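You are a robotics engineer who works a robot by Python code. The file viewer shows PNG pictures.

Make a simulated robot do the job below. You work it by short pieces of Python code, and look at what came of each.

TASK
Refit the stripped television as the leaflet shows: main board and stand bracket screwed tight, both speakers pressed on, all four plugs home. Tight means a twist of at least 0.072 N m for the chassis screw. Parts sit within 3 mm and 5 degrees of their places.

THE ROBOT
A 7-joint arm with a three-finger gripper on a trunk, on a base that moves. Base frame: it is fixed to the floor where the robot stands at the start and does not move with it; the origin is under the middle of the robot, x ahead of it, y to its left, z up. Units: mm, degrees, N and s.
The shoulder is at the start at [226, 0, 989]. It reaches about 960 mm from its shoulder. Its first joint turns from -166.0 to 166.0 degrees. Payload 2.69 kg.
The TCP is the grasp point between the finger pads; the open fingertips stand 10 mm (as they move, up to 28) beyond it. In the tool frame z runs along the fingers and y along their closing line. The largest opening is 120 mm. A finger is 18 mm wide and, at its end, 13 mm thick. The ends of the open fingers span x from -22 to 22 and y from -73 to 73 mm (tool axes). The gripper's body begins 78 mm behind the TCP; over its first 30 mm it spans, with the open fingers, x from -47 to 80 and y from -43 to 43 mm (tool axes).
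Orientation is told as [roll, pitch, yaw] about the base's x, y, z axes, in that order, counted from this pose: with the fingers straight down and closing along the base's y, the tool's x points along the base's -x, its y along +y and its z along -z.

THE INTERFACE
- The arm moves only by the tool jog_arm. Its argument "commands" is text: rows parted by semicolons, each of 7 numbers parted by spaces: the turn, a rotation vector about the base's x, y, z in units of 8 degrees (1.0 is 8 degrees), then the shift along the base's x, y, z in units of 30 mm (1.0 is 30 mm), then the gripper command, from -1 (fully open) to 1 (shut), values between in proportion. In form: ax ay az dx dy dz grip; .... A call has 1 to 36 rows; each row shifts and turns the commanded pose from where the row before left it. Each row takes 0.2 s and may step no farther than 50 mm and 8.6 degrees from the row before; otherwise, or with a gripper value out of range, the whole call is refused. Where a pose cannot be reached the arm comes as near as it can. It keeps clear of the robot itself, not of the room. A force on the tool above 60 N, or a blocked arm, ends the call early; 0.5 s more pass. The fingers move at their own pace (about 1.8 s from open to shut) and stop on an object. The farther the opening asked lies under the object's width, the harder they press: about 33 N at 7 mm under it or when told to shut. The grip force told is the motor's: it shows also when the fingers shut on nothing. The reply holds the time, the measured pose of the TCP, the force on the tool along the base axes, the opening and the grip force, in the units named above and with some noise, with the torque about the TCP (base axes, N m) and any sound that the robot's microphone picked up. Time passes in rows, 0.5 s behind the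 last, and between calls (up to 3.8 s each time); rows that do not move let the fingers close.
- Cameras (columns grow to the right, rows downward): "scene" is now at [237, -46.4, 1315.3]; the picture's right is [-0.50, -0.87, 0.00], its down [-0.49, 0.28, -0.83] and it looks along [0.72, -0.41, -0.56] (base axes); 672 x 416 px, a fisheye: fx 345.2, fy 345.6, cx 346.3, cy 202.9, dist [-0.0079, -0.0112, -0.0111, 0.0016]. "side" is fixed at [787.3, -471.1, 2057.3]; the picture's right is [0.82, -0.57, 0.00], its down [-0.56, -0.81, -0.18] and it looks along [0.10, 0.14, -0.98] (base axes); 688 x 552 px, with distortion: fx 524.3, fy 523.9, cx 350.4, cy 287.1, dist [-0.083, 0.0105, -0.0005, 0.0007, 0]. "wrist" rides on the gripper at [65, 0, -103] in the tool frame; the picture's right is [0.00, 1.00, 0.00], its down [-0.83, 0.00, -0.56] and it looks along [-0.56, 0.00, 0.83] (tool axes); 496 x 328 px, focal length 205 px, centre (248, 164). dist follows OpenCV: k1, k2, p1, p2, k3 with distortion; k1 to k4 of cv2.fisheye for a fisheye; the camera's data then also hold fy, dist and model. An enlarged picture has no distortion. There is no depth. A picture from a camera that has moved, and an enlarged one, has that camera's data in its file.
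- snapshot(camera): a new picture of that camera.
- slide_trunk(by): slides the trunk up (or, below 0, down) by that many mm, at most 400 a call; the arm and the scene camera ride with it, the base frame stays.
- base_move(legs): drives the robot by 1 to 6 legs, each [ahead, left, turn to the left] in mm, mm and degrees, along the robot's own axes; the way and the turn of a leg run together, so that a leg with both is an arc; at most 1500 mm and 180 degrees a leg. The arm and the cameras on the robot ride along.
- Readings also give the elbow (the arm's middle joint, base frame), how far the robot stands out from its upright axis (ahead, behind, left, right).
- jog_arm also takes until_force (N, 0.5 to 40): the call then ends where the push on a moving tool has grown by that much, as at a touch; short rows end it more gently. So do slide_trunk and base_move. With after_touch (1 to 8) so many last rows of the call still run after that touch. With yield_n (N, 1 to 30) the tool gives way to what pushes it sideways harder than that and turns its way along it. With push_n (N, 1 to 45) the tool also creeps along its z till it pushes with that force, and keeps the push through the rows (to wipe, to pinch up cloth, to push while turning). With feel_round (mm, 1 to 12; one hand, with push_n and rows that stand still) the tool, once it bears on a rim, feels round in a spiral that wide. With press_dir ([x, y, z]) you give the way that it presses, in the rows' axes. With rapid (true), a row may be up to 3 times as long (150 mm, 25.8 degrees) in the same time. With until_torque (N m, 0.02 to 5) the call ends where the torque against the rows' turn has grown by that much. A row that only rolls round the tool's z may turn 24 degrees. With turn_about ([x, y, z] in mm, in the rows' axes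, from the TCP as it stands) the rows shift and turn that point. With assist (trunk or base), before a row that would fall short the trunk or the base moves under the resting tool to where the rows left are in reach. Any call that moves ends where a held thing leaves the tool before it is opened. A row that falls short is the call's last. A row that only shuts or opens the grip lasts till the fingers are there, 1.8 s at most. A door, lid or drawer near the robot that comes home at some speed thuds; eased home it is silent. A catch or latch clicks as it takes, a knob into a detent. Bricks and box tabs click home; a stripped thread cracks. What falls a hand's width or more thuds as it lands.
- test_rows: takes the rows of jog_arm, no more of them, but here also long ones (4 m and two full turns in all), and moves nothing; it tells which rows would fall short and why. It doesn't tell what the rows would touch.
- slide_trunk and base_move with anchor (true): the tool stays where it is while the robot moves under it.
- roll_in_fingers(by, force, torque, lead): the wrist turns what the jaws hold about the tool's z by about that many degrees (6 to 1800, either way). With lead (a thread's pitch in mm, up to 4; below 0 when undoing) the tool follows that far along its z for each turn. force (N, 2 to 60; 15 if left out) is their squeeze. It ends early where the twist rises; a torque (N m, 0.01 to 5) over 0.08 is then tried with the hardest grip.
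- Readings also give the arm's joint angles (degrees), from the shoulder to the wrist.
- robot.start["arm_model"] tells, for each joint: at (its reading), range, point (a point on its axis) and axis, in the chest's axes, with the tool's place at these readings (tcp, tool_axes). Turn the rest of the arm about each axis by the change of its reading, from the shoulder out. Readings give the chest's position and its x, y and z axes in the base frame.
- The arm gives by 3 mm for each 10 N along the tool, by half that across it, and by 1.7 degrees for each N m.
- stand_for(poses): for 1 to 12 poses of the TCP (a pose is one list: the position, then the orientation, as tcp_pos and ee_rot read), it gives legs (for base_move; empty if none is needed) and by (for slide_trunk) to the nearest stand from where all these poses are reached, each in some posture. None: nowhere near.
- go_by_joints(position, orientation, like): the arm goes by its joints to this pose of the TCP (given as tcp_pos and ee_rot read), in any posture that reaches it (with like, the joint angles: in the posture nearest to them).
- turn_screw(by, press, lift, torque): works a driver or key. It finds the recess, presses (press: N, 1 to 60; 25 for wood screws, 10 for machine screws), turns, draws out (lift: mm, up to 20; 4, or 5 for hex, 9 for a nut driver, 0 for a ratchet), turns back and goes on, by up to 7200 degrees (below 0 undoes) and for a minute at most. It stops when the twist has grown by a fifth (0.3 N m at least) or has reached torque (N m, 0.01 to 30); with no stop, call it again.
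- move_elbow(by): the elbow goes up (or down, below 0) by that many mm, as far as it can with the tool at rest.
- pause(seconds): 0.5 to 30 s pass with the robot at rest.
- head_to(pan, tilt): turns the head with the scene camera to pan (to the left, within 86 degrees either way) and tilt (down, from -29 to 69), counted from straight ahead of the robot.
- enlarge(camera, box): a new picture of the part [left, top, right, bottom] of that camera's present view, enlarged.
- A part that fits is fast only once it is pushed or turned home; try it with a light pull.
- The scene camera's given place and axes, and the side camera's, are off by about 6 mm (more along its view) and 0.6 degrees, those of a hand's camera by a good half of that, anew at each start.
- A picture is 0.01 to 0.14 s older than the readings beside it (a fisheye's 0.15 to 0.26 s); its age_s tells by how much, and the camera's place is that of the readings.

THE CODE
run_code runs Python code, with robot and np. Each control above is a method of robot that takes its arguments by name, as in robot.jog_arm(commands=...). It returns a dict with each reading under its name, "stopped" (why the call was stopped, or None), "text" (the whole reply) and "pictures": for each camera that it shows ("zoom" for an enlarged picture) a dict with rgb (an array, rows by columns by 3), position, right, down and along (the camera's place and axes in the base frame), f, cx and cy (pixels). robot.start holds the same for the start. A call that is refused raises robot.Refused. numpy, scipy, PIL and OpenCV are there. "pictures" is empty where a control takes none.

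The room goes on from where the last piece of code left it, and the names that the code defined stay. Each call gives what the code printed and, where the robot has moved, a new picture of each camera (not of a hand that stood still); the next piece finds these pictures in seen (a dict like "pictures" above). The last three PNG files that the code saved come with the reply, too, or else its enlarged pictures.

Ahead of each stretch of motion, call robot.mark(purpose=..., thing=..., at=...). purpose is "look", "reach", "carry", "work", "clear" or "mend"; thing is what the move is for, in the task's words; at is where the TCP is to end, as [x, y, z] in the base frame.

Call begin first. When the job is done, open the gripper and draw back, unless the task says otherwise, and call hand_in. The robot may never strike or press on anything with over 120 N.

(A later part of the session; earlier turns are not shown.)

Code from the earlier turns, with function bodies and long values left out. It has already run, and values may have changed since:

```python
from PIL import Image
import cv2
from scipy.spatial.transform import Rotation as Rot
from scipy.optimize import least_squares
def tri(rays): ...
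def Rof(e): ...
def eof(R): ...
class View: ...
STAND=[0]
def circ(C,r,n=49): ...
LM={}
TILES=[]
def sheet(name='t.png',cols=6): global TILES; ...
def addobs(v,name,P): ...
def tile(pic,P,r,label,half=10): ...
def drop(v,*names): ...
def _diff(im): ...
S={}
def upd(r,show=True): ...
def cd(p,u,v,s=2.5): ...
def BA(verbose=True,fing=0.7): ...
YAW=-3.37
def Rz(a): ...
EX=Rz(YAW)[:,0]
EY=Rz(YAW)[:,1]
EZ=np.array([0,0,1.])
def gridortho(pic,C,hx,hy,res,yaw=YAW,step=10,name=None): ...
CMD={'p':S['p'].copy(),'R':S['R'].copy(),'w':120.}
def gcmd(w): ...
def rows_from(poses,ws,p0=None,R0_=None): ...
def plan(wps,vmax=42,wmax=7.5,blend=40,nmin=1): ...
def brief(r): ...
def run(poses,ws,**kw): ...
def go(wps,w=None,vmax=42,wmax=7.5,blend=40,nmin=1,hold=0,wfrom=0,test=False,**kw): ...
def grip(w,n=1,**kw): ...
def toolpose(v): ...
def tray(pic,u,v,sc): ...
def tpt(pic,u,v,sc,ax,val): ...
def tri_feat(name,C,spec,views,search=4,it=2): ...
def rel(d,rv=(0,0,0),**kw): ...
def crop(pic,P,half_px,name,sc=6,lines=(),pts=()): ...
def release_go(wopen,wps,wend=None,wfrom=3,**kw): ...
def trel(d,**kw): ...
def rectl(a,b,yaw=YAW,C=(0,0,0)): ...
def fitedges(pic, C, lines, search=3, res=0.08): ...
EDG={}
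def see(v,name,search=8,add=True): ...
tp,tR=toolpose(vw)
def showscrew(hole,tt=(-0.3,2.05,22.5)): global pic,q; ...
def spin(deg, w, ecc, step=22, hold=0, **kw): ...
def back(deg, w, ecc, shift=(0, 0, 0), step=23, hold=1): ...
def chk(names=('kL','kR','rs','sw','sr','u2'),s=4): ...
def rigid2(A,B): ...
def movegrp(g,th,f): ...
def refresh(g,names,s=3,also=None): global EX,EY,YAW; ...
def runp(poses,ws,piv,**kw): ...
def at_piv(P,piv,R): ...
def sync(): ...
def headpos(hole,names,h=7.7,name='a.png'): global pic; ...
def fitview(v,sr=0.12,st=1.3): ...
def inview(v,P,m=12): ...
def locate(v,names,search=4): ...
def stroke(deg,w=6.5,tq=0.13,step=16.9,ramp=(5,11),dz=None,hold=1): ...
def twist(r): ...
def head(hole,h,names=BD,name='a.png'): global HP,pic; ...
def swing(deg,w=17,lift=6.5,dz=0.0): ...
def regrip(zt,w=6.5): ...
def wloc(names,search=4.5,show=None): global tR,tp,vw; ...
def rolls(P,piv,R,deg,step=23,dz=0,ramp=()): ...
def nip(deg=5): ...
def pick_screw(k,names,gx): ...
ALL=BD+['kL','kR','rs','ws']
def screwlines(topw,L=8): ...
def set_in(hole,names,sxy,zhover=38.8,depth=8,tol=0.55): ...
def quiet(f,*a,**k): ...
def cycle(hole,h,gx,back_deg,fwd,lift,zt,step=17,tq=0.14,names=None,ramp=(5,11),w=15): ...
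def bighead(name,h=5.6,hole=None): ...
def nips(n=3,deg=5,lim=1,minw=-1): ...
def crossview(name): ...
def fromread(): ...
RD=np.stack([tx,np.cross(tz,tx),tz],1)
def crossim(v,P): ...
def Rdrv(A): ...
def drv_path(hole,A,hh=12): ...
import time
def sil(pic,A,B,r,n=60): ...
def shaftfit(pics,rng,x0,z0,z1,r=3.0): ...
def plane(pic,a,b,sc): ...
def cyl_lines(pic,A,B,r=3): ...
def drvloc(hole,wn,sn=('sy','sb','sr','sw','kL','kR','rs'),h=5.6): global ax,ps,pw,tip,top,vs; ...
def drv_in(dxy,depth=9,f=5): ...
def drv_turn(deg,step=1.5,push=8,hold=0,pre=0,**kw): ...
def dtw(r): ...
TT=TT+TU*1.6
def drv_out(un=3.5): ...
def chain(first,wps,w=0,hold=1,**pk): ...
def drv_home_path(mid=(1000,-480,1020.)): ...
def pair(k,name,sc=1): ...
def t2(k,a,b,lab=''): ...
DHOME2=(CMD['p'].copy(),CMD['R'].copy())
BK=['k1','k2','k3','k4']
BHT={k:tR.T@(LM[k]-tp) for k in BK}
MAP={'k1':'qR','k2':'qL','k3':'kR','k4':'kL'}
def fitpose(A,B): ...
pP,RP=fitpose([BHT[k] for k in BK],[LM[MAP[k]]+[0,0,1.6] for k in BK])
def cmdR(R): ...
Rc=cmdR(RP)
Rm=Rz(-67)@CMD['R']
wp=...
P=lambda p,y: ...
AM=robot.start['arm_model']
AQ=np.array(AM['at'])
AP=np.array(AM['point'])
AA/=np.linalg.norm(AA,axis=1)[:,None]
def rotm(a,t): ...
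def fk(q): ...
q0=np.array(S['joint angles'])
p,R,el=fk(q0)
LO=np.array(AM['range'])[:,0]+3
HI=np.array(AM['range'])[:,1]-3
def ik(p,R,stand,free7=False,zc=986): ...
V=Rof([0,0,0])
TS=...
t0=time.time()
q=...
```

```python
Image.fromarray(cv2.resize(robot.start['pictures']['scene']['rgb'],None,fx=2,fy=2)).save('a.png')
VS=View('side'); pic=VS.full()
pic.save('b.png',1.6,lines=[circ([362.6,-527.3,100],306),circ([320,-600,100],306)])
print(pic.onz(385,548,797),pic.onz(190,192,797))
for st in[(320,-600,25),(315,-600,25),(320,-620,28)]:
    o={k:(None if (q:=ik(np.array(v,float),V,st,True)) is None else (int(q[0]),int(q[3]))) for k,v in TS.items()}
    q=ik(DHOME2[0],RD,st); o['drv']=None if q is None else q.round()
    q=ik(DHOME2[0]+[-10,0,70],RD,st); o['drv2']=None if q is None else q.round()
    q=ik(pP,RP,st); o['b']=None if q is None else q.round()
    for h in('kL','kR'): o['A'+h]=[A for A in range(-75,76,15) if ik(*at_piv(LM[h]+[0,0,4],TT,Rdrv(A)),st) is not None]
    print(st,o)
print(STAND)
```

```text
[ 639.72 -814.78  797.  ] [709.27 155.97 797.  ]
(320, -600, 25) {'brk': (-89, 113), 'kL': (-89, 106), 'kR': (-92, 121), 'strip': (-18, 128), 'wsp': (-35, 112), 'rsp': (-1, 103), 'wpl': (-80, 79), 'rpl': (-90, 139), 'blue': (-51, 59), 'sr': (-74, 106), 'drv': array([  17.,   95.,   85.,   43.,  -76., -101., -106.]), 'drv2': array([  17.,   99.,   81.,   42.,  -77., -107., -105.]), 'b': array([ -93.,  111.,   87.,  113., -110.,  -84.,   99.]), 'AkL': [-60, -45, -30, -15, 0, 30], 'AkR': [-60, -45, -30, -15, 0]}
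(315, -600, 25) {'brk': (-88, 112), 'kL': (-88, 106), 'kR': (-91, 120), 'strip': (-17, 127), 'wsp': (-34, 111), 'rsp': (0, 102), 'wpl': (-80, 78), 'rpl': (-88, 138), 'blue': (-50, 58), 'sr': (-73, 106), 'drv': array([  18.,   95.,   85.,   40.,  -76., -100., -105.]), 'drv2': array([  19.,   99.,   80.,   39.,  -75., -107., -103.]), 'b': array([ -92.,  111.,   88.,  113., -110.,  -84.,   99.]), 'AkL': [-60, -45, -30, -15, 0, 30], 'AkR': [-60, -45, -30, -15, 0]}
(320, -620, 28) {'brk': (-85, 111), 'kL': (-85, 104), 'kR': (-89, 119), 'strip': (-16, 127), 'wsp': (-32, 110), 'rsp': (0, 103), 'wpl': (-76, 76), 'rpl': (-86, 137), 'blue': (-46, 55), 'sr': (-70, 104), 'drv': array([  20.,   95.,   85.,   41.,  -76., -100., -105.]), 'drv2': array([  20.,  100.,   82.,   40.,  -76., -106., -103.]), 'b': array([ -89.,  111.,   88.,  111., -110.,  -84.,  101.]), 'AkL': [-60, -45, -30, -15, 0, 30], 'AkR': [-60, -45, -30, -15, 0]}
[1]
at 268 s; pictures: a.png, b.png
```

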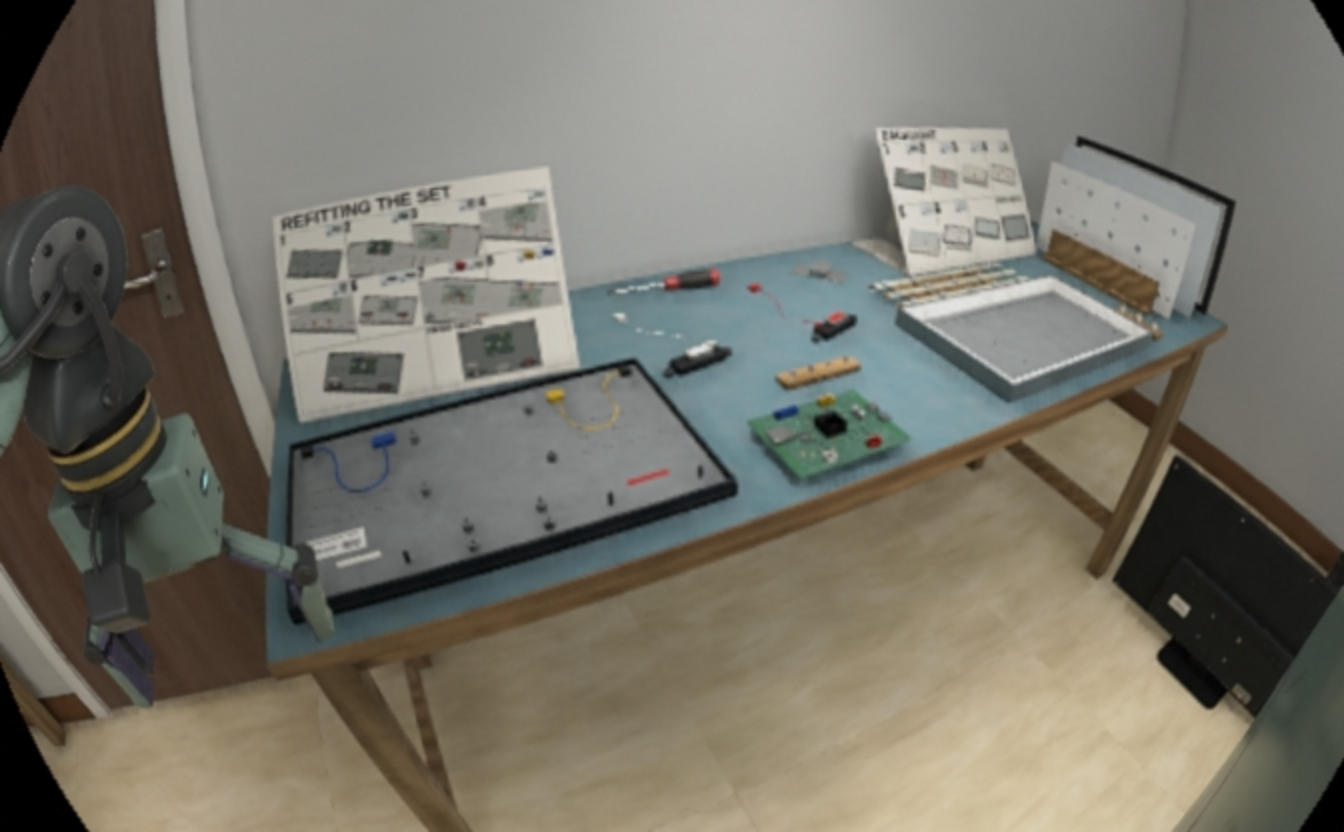

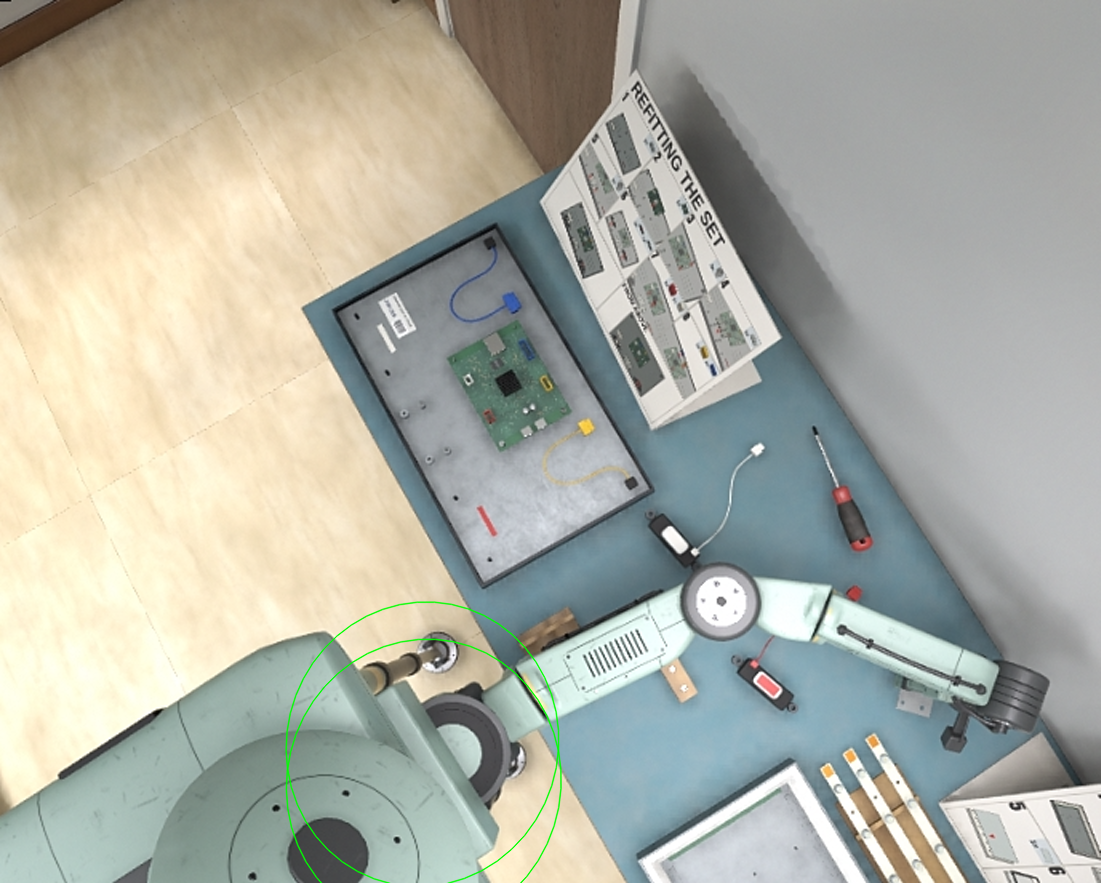

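```python
robot.mark(purpose='carry',thing='stand bracket onto its pins in the chassis',at=[float(x) for x in pP])
r=go([(CMD['p']+[-5,5,75],None),(np.array([1020,-660,915.]),Rz(-55)@CMD['R'])],blend=45,wmax=8.3)
offp=CMD['p']-S['p']
r=upd(robot.base_move(legs=[[-55,-63,26]]))
fromread()
vs=View('scene'); vs.at([850,-150,825],170).save('a.png',1.6,pts=[LM[k] for k in ALL+['qL','qR','bNR','bFR']])
```

```text
t=270.9 p=[1022.  -658.4  916.9] e=[  0.1  -0.2 -15.5] F=[ 0.5  0.5 -1.6] M=[0.01 0.03 0.  ] w=51.7 g=32.2 q=[ -41.  104.   74.  109. -108. -100.  -56.] chest=[ 490.1 -531.1  985.6]
    joints allow a turn about the tool's z of: [230.0, -120.0]
    aim [1020. -660.  915.] err [2.  1.6 1.9] [ 0.04 -0.22 -0.12]
time: 272.8
tcp_pos: [971.8, -431.3, 916.7]
ee_rot: [0.1, -0.2, 10.4]
wrist_force: [-0.5, -0.1, -0.1]
ft_torque: [0.01, 0.01, -0.01]
gripper_width: 51.7
grasp_force: 32.3
joint angles: [-40.6, 103.6, 74.6, 108.5, -107.8, -99.8, -56.3]
elbow: [701.8, -203.5, 1078.8]
trunk travel left (down, up): [-563.0, 50.0]
robot x, y, heading: [325.6, -604.8, 25.4]
stands out: [707.0, 306.0, 306.0, 306.0]
chest position: [439.8, -548.4, 986.5]
chest axes: [[0.9034, 0.4287, 0.0], [-0.4287, 0.9034, -0.0001], [0.0, 0.0001, 1.0]]
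head pan, tilt: [27.9, 48.0]
at 273 s; pictures: scene, wrist, side, a.png
```

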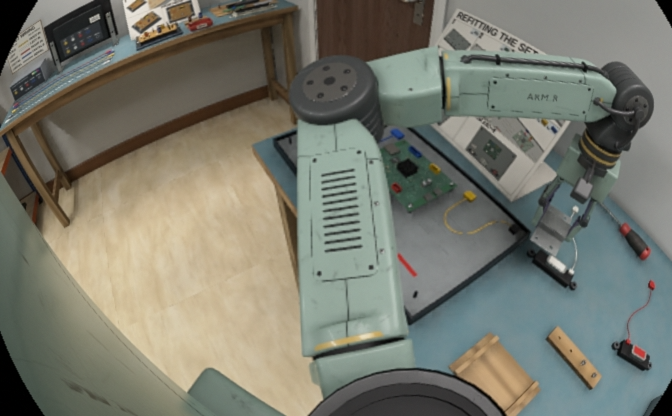

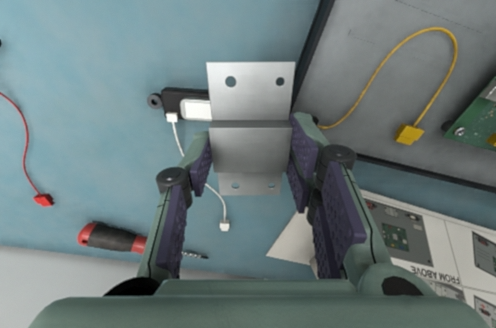

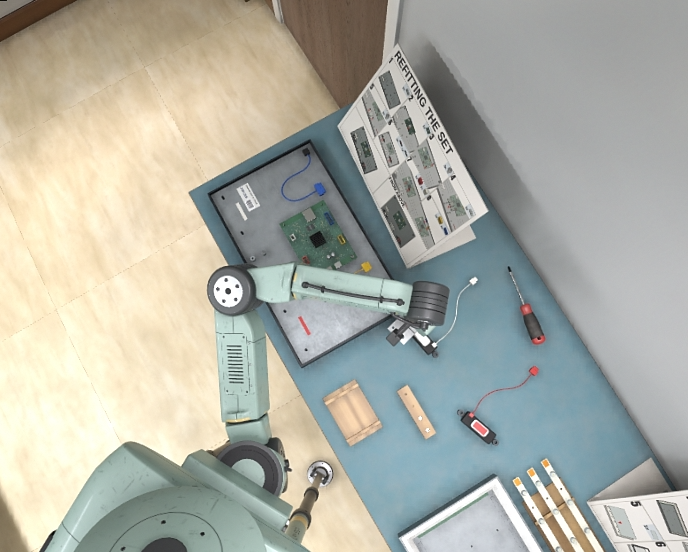

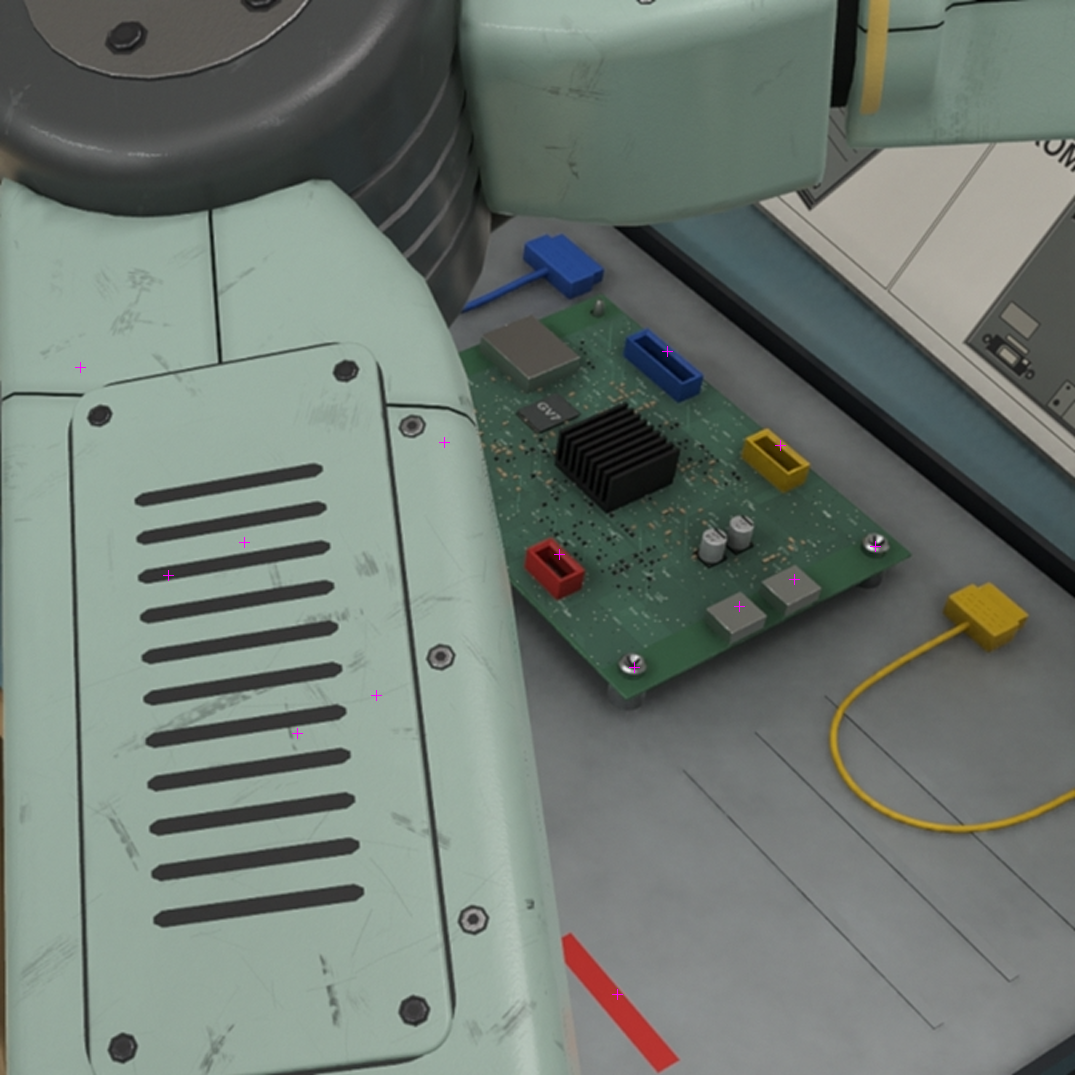

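```python
for k in['sb','sy','sr','u1','u2','s2','s3','rs']: see(vs,k,7)
fitview(vs,0.3,5); sheet()
vw=View('wrist'); print(vs.o, vs.d)
```

```text
view scene 139 d [ 0.1   0.01  0.04  2.52 -0.16  0.09] {'sb': 0.06, 'sy': 0.04, 'sr': 0.16, 'u1': 0.16, 'u2': 0.09, 's2': 0.06, 's3': 0.04, 'rs': 0.11} of 8
[ 515.1 -469.4 1291.6] [ 0.1   0.01  0.04  2.52 -0.16  0.09]
at 273 s; pictures: t.png
```

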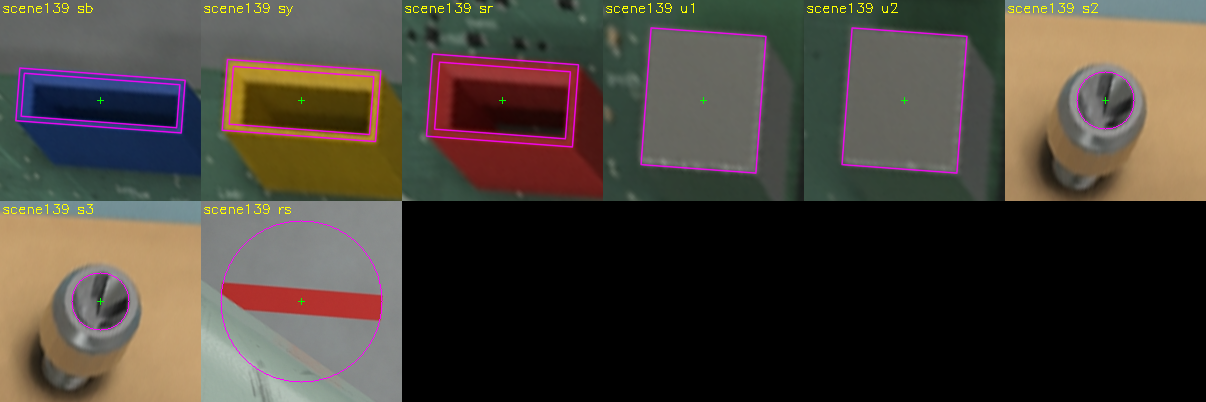

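```python
CMD['p']=S['p']+[0,1,-1]
r=go([(pP+[0,0,58],Rc),(pP+[0,0,13],Rc)],blend=40,wmax=8.3,hold=1)
vs=View('scene'); locate(vs,['sy','sb','sr','rs','u1','u2']); TILES.clear()
wloc(['rs','sr','sw','sy','sb','u2']); sheet()
print('to place in tool',tR.T@(pP-tp),np.degrees(Rot.from_matrix(RP@tR.T).as_rotvec()))
vw.at(tp-EZ*30,70).save('a.png',2,pts=[tp+tR@BHT[k] for k in BK])
vs.at(tp-EZ*35,70).save('b.png',1.8,pts=[tp+tR@BHT[k] for k in BK])
```

```text
t=276.5 p=[ 757.2 -131.6  868.5] e=[  0.2   0.1 -94.3] F=[ 0.3  0.  -1.2] M=[-0.02  0.03  0.  ] w=51.7 g=32.2 q=[ -91.   99.   78.  114. -103.  -97.   96.] chest=[ 439.6 -548.6  986.4]
    joints allow a turn about the tool's z of: [70.0, -130.0]
    aim [ 758.04 -129.5   868.6 ] err [-0.84 -2.1  -0.1 ] [ 0.08 -0.21  0.2 ]
view scene 141 d [-0.03 -0.12  0.    2.    1.07 -0.35] {'sy': 0.08, 'sb': 0.02, 'sr': 0.08, 'rs': 0.01, 'u1': 0.09, 'u2': 0.09} of 6
view wrist 142 d [ 0.05  0.03 -0.03  0.32  1.43  1.71] {'rs': 0.01, 'sr': 0.06, 'sw': 0.04, 'u2': 0.05} of 4
tool [ 756.97 -130.41  869.28] [  0.07   0.11 -94.05] cmd-tool [ 1.07  0.91 -0.69]
to place in tool [ 0.95  0.99 13.69] [-0.38 -0.01 -0.34]
at 277 s; pictures: scene, wrist, side, t.png, a.png, b.png
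```

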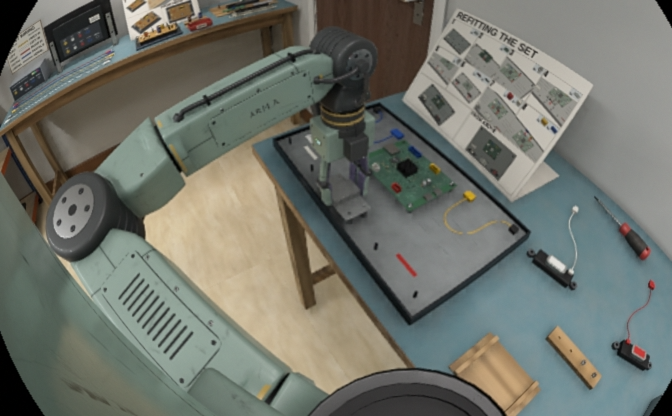

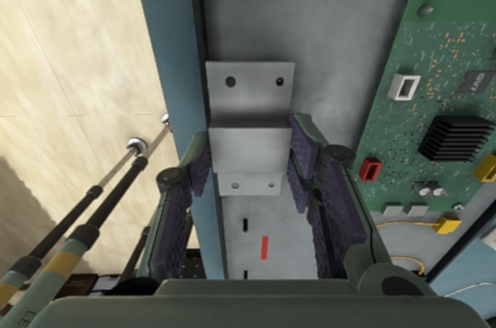

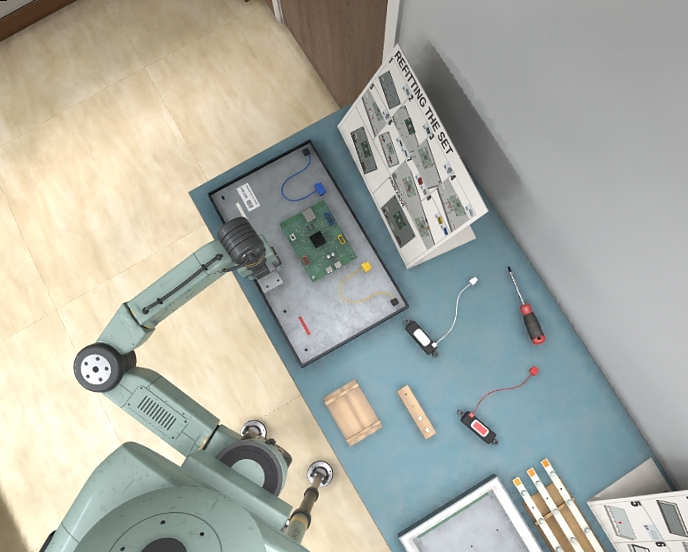

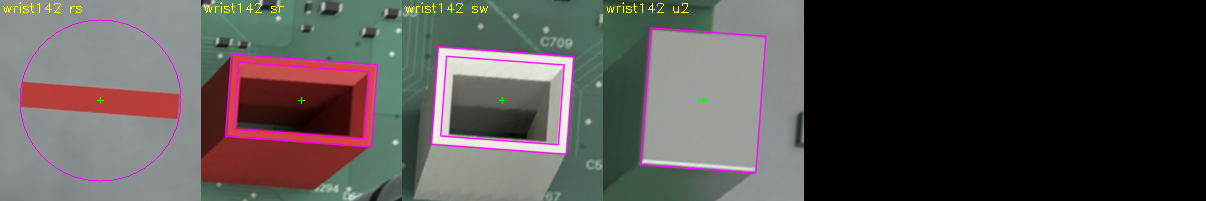

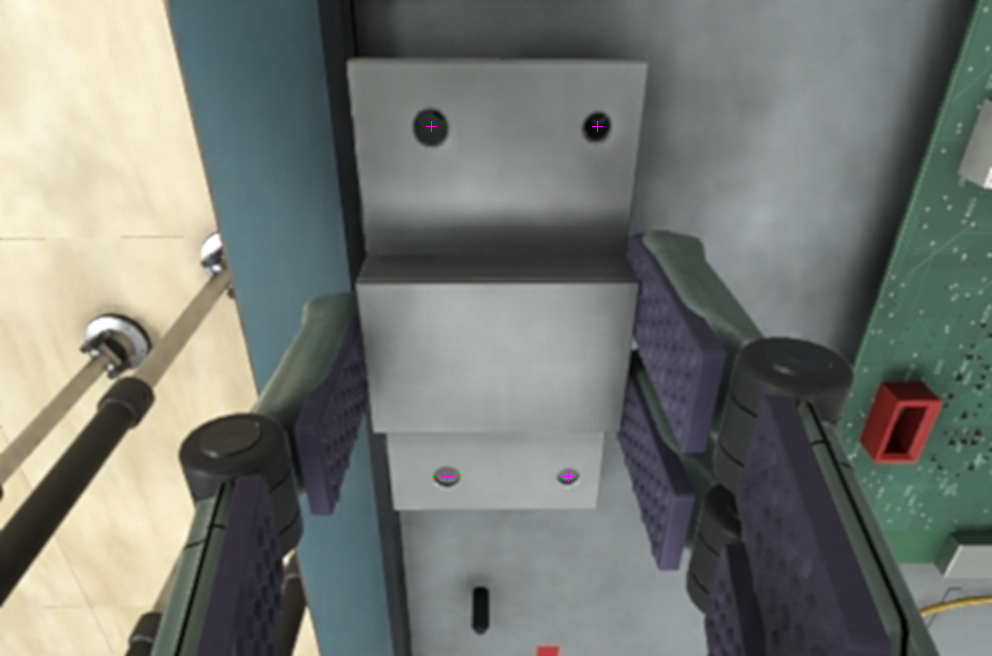

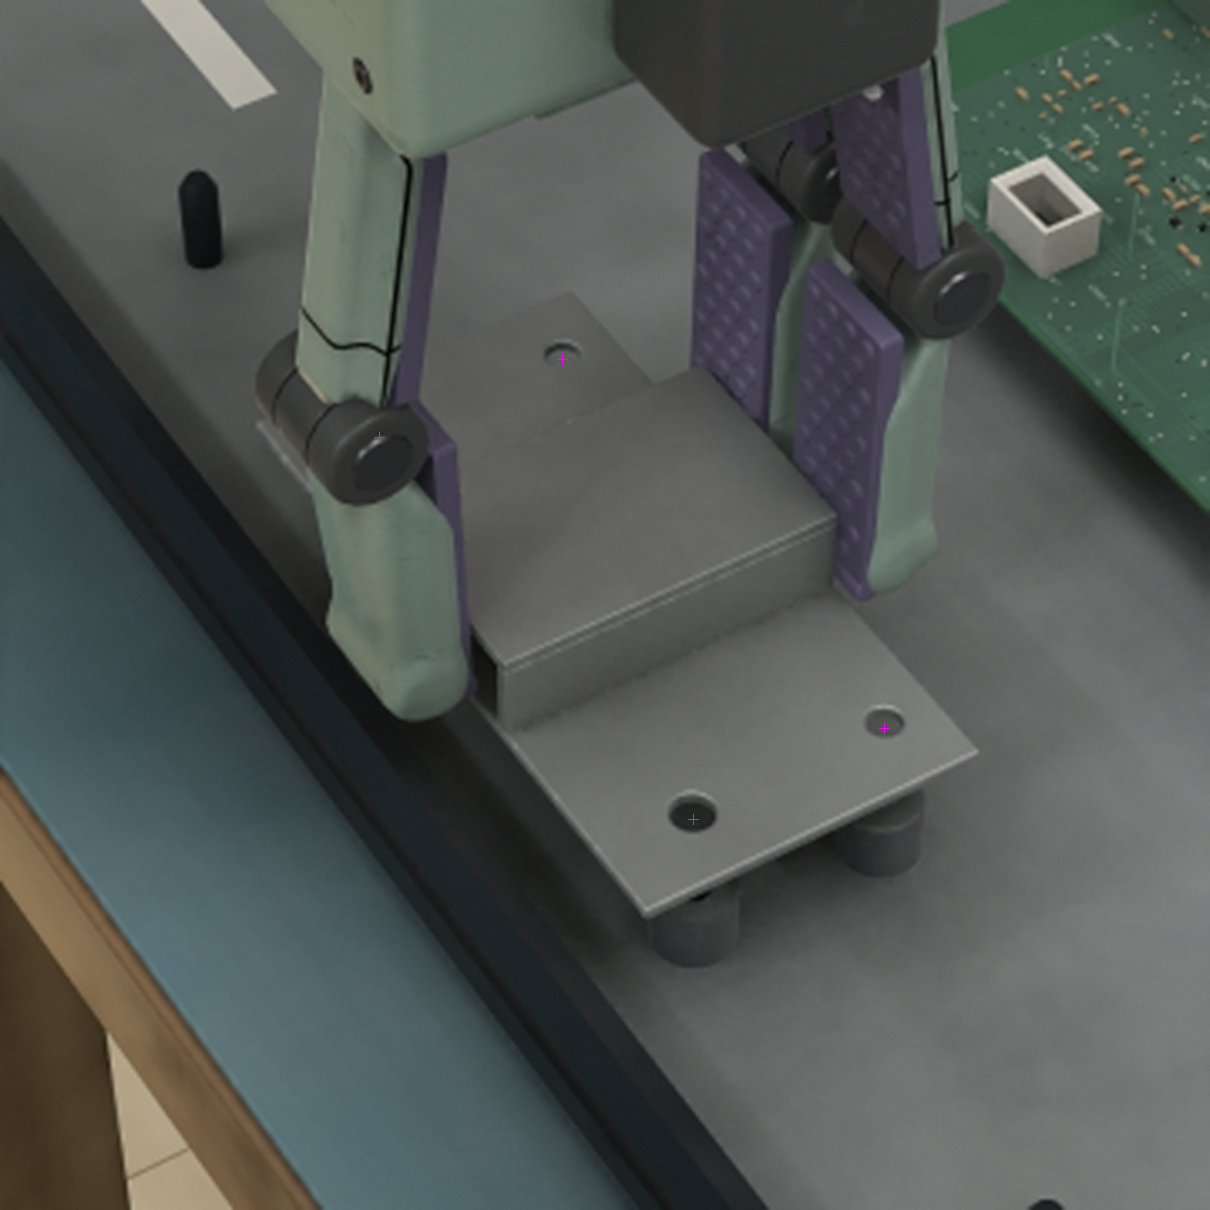

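```python
Rc=cmdR(RP); sync()
poses=[(pP+[0,0,z],Rc) for z in(12.3,11,9,7,5,3.5,2,1,0,-0.8,-1.6,-2.4)]
r=run(poses,[0]*len(poses),until_force=4)
vs=View('scene'); locate(vs,['sy','sb','sr','rs','u1','u2']); TILES.clear()
wloc(['rs','sr','sw','sy','sb','u2']); TILES.clear()
print('to place in tool',tR.T@(pP-tp),np.degrees(Rot.from_matrix(RP@tR.T).as_rotvec()))
vw.at(tp-EZ*30,60).save('a.png',2)
vs.at(tp-EZ*35,60).save('b.png',1.5)
```

```text
t=279.3 p=[ 758.5 -130.6  855.4] e=[  0.   -0.3 -94.7] F=[-2.1  1.   0.5] M=[0.09 0.04 0.14] w=51.7 g=31.9 q=[ -91.   98.   80.  114. -102.  -96.   96.] chest=[ 439.5 -548.6  986.4]
    joints allow a turn about the tool's z of: [70.0, -150.0] | stopped in row 12: the force on the tool changed by as much as was asked; the commanded pose now lies on the row's line, as far along as the tool got
    aim [ 758.04 -129.5   853.2 ] err [ 0.46 -1.1   2.2 ] [0.08 0.04 0.14]
view scene 143 d [-0.03 -0.12 -0.01  2.02  0.98 -0.35] {'sy': 0.06, 'sb': 0.02, 'sr': 0.08, 'rs': 0.03, 'u1': 0.09, 'u2': 0.12} of 6
view wrist 144 d [ 0.06  0.04 -0.02  0.28  1.88  0.73] {'rs': 0.02, 'sr': 0.06, 'sw': 0.02, 'u2': 0.05} of 4
tool [ 758.74 -129.29  856.08] [ -0.23  -0.22 -94.41] cmd-tool [-0.24 -1.31 -0.68]
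to place in tool [-0.27 -0.68  0.49] [-0.07 -0.33  0.02]
at 279 s; pictures: scene, wrist, side, a.png, b.png
```

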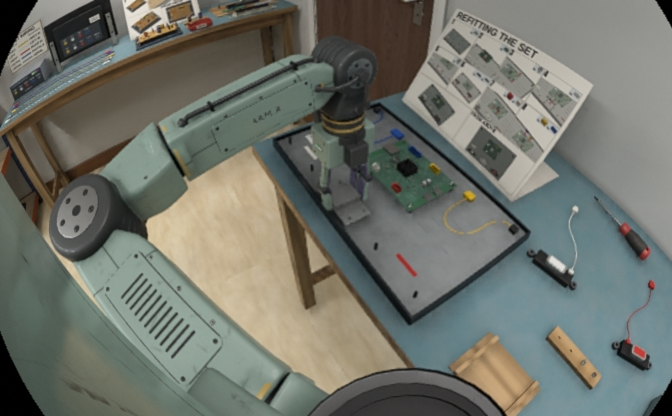

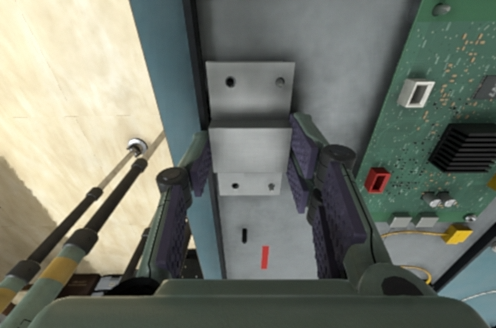

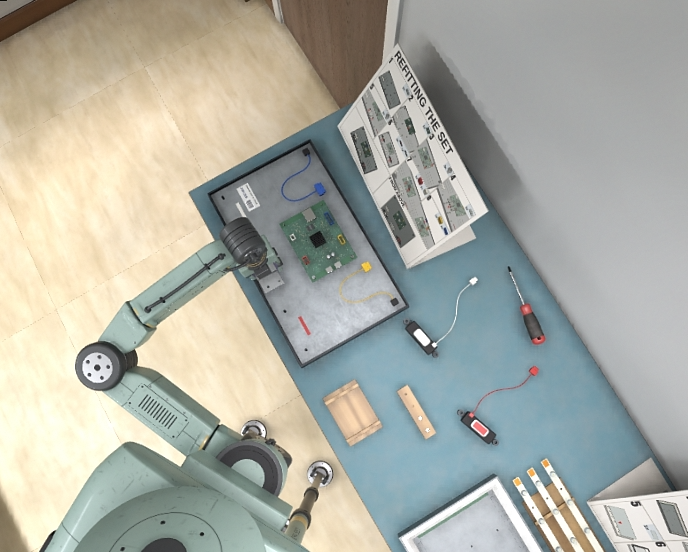

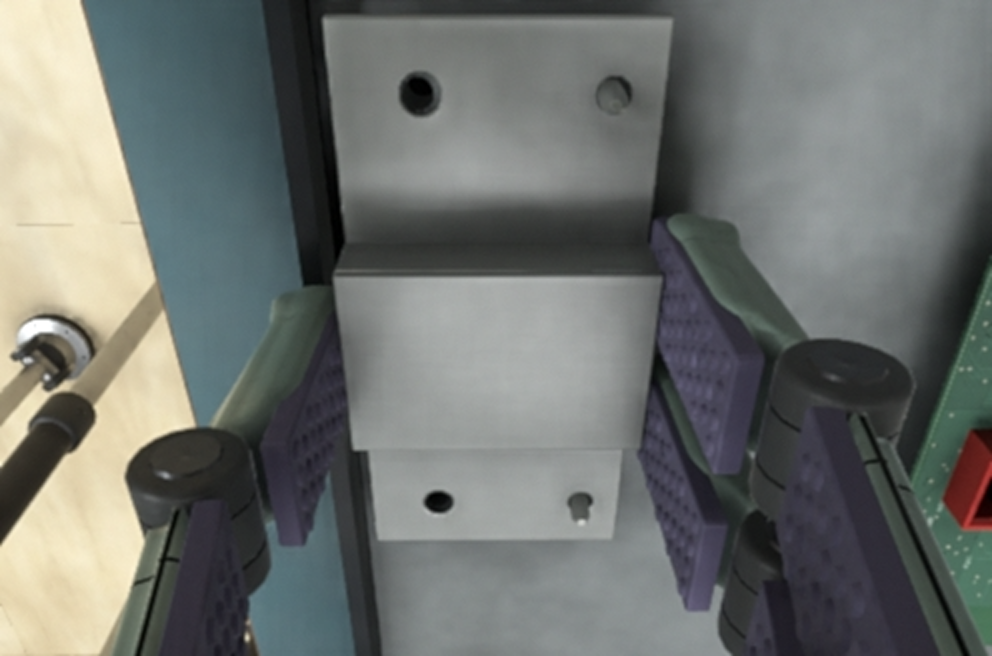

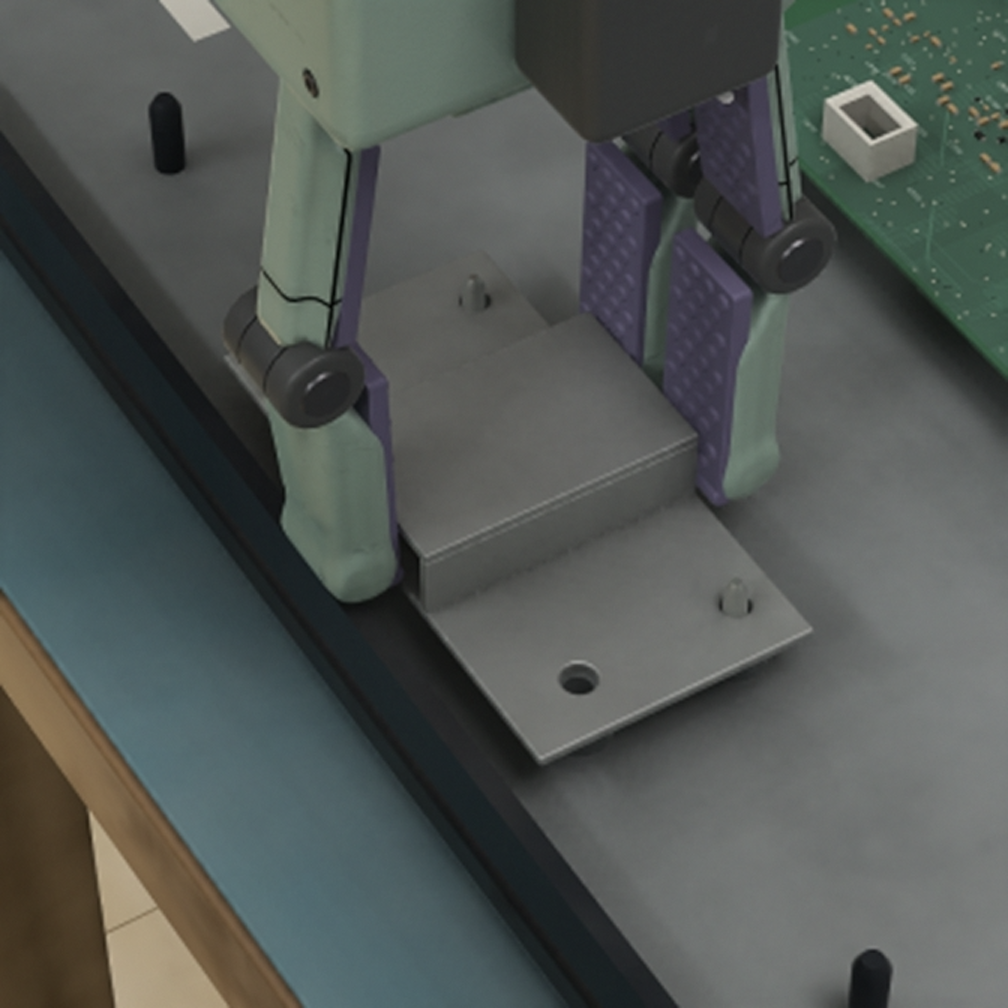

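```python
def outline(w,r=3):
    P=[]
    for x0,x1,sg in[(-9,9,-1),(4,22,1),(-22,-4,1)]:
        y0=w/2;y1=w/2+13.5; Q=[(x,y0) for x in np.linspace(x0,x1,19)]+[(x,y) for x in(x0,x1) for y in np.linspace(y0,y1-r,11)]+[(x,y1) for x in np.linspace(x0+r,x1-r,13)]
        for a in np.linspace(0,np.pi/2,6): Q+=[(x1-r+r*np.cos(a),y1-r+r*np.sin(a)),(x0+r-r*np.cos(a),y1-r+r*np.sin(a))]
        P+=[(x,y*sg,0) for x,y in Q]
    return np.array(P)
def clear(hole,yaw,gx,w):
    P=(outline(w)-[gx,0,0])@Rof([0,0,yaw]).T+LM[hole]; C=(LM['kL']+LM['kR'])/2+12*EX
    a=np.abs((P-C)@EX)-26; b=np.abs((P-C)@EY)-17; d=np.where((a<0)&(b<0),np.maximum(a,b),np.hypot(np.maximum(a,0),np.maximum(b,0)))
    return min(d.min(),np.linalg.norm((P-LM['q'+hole[1]])[:,:2],axis=1).min()-2.4)
for h in('kR','kL'):
    for gx in(-6.2,6.2):
        print(h,gx,[(y,round(min(clear(h,y,gx,9),clear(h,y,gx,14)),1)) for y in range(-180,180,10) if min(clear(h,y,gx,9),clear(h,y,gx,14))>-1])
def testroll(hole,y0,y1,gx):
    piv=np.array([gx,0,24.5]); P=LM[hole]+[0,0,7]; ya=eof(CMD['R'])[2]; n=int(abs(y0-ya)/30)+1; m=int(abs(y1-y0)/20)+1
    poses=[at_piv(P,piv,Rof([0,0,y])) for y in list(np.linspace(ya,y0,n+1))+list(np.linspace(y0,y1,m+1)[1:])]
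    print(hole,y0,y1,len(poses),robot.test_rows(commands=rows_from(poses,[15]*len(poses)))['text'])
testroll('kR',160,-25,-6.2); testroll('kL',70,-115,-6.2)
```

```text
kR -6.2 [(-180, np.float64(0.4)), (-130, np.float64(0.9)), (-120, np.float64(0.5)), (-20, np.float64(-0.9)), (-10, np.float64(2.0)), (0, np.float64(2.5)), (10, np.float64(0.8)), (20, np.float64(-0.2)), (30, np.float64(-0.7)), (40, np.float64(-0.4)), (50, np.float64(0.4)), (60, np.float64(1.9)), (70, np.float64(4.0)), (80, np.float64(6.7)), (90, np.float64(7.0)), (100, np.float64(6.2)), (110, np.float64(4.4)), (120, np.float64(3.3)), (130, np.float64(4.3)), (140, np.float64(6.8)), (150, np.float64(5.3)), (160, np.float64(4.2)), (170, np.float64(3.6))]
kR 6.2 [(-180, np.float64(3.6)), (-170, np.float64(4.1)), (-160, np.float64(5.2)), (-150, np.float64(6.6)), (-140, np.float64(3.9)), (-130, np.float64(2.9)), (-120, np.float64(4.2)), (-110, np.float64(6.0)), (-100, np.float64(7.0)), (-90, np.float64(6.9)), (-80, np.float64(4.2)), (-70, np.float64(2.1)), (-60, np.float64(0.5)), (-10, np.float64(-0.1)), (0, np.float64(1.6)), (110, np.float64(1.8)), (120, np.float64(1.0)), (130, np.float64(0.0)), (140, np.float64(-0.4)), (150, np.float64(-0.0)), (160, np.float64(0.9)), (170, np.float64(2.4))]
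kL -6.2 [(-180, np.float64(0.4)), (-130, np.float64(0.4)), (-120, np.float64(1.9)), (-110, np.float64(4.0)), (-100, np.float64(6.6)), (-90, np.float64(7.0)), (-80, np.float64(6.2)), (-70, np.float64(4.4)), (-60, np.float64(3.0)), (-50, np.float64(3.7)), (-40, np.float64(6.2)), (-30, np.float64(5.3)), (-20, np.float64(4.2)), (-10, np.float64(3.6)), (0, np.float64(2.6)), (10, np.float64(1.0)), (20, np.float64(0.0)), (30, np.float64(-0.4)), (40, np.float64(-0.0)), (50, np.float64(0.9)), (60, np.float64(2.2)), (170, np.float64(1.2))]
kL 6.2 [(-180, np.float64(2.3)), (-170, np.float64(-0.6)), (-70, np.float64(0.2)), (-60, np.float64(1.0)), (-10, np.float64(-0.1)), (0, np.float64(3.6)), (10, np.float64(4.1)), (20, np.float64(5.2)), (30, np.float64(6.7)), (40, np.float64(4.5)), (50, np.float64(3.3)), (60, np.float64(4.2)), (70, np.float64(6.0)), (80, np.float64(7.0)), (90, np.float64(7.0)), (100, np.float64(4.2)), (110, np.float64(2.1)), (120, np.float64(0.5)), (130, np.float64(-0.4)), (140, np.float64(-0.7)), (150, np.float64(-0.3)), (160, np.float64(0.7)), (170, np.float64(2.3))]
kR 160 -25 20 every row is in reach
kL 70 -115 17 every row is in reach
at 279 s; pictures: scene, wrist, side
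```

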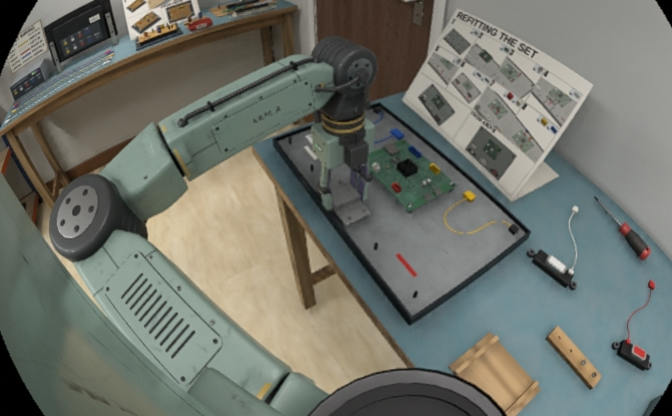

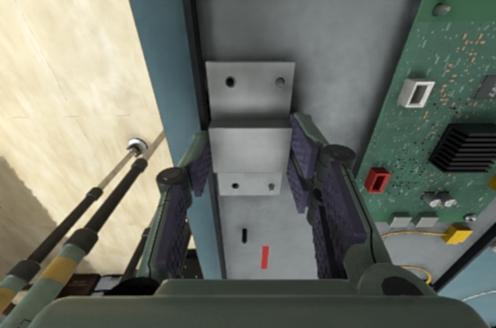

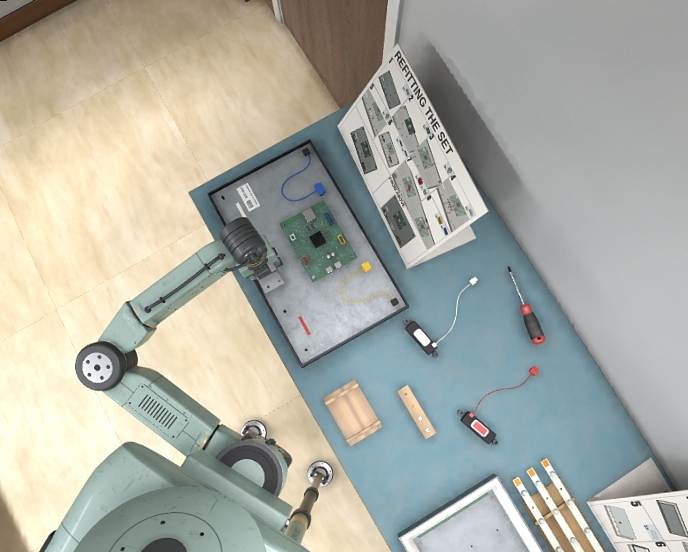

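```python
vs=View('scene'); locate(vs,['sy','sb','sr','rs','u1','u2','s2','s3']); TILES.clear()
def tri_edges(name,C,L,views,search=2.5,it=2):
    C=np.array(C,float); pics=[v.at(C,16) for v in views]
    for i in range(it):
        rays=[]
        for v,pic in zip(views,pics):
            P=fitedges(pic,C,L,search); o=v.pose()[0]; rays.append((o,(P-o)/np.linalg.norm(P-o)))
            if i==it-1:
                tile(pic,P,0,f'{v.cam} {name}')
                for l in L: cv2.polylines(TILES[-1],[((100-l[:,[1,0]]*10)*16).round().astype(np.int32)],False,(255,0,255),1,cv2.LINE_AA,4)
        C,e=tri(rays)
    print(name,C,np.round(e,2)); return C
RING=[circ([0,0,0],7.4),circ([0,0,0],3.4)]
for k,C in[('w1',[974.2,-422.1,806.3]),('w2',[986,-527.6,806.3]),('r1',[956.1,-672.5,806]),('r2',[983.2,-774.9,806])]:
    LM[k]=tri_edges(k,C,RING,[vs,VS]); EDG[k]=RING
sheet(cols=4)
```

```text
view scene 145 d [ 0.08 -0.05 -0.04  2.27  0.2  -0.24] {'sy': 0.01, 'sb': 0.11, 'sr': 0.13, 'rs': 0.17, 'u1': 0.16, 'u2': 0.13, 's2': 0.05, 's3': 0.05} of 8
w1 [ 973.83 -422.63  806.56] [0.04 0.04]
w2 [ 985.77 -527.95  806.31] [0.03 0.03]
r1 [ 955.56 -672.78  806.  ] [0.05 0.05]
r2 [ 983.14 -775.21  805.82] [0.04 0.04]
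at 279 s; pictures: t.png
```

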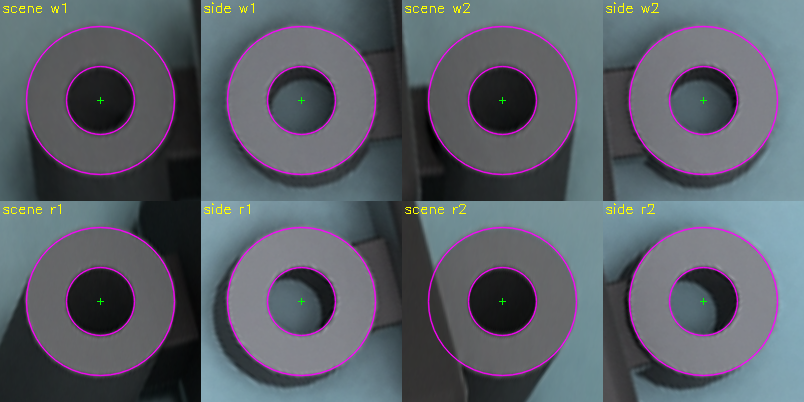

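```python
sync(); CMD['R']=S['R'].copy()
robot.mark(purpose='clear',thing='stand bracket',at=[float(x) for x in CMD['p']])
grip(61)
Rs_=Rof([0,0,-20]); pg=at_piv(LM['s2'],[-6.2,0.1,24.3],Rs_)[0]
robot.mark(purpose='reach',thing='chassis screw for the stand bracket',at=[float(x) for x in pg])
r=go([(CMD['p']+[0,0,50],None),(pg+[0,0,55],Rs_),(pg+[0,0,9],Rs_)],w=17,wfrom=2,blend=30,hold=1)
SN=['s2','s3','w1','w2','r1','r2']; wloc(SN,show='s2'); sheet()
refresh('ch',['kL','kR','rs','ws'],also='bd'); TILES.clear()
pic=VS.at((LM['kL']+LM['kR'])/2+12*EX,70); C=(LM['kL']+LM['kR'])/2+12*EX
pic.save('a.png',1.6,lines=[rectl(26,17,YAW,C+[0,0,15.2]),circ(LM['kL'],2.45),circ(LM['kR'],2.45)])
```

```text
t=279.9 p=[ 760.4 -131.2  856.2] e=[  0.1  -0.4 -95.1] F=[-0.6  0.5  0. ] M=[-0.03 -0.02  0.03] w=61.3 g=0.0 q=[ -91.   98.   79.  114. -102.  -96.   96.] chest=[ 439.6 -548.6  986.4]
    mean force: [-1.14, 0.36, 0.11] | joints allow a turn about the tool's z of: [70.0, -150.0]
    aim [ 758.74 -129.29  856.08] err [ 1.66 -1.91  0.12] [-0.11 -0.09 -0.4 ]
t=283.7 p=[ 864.  -626.3  849.6] e=[  0.    0.1 -20.2] F=[-0.4 -0.2 -0.3] M=[0.02 0.   0.  ] w=17.2 g=0.1 q=[ -23.  107.   80.  130. -109.  -86.  -62.] chest=[ 439.7 -548.5  986.6]
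    joints allow a turn about the tool's z of: [240.0, -110.0]
    aim [ 863.17 -625.74  849.24] err [ 0.83 -0.56  0.36] [ 0.03  0.09 -0.2 ]
view wrist 146 d [ 0.12  0.   -0.05  0.7   1.52  0.02] {'s2': 0.04, 's3': 0.02, 'w2': 0.03, 'r1': 0.05} of 5
tool [ 863.98 -625.26  848.17] [  0.05   0.13 -20.01] cmd-tool [-0.81 -0.49  1.07]
s2 [-5.68 -0.66 32.21]
ch turn -0.09 shift [-0.77 -0.17] res [0.7  2.41 1.19 0.53]
NOT applied
at 284 s; pictures: scene, wrist, side, t.png, a.png
```

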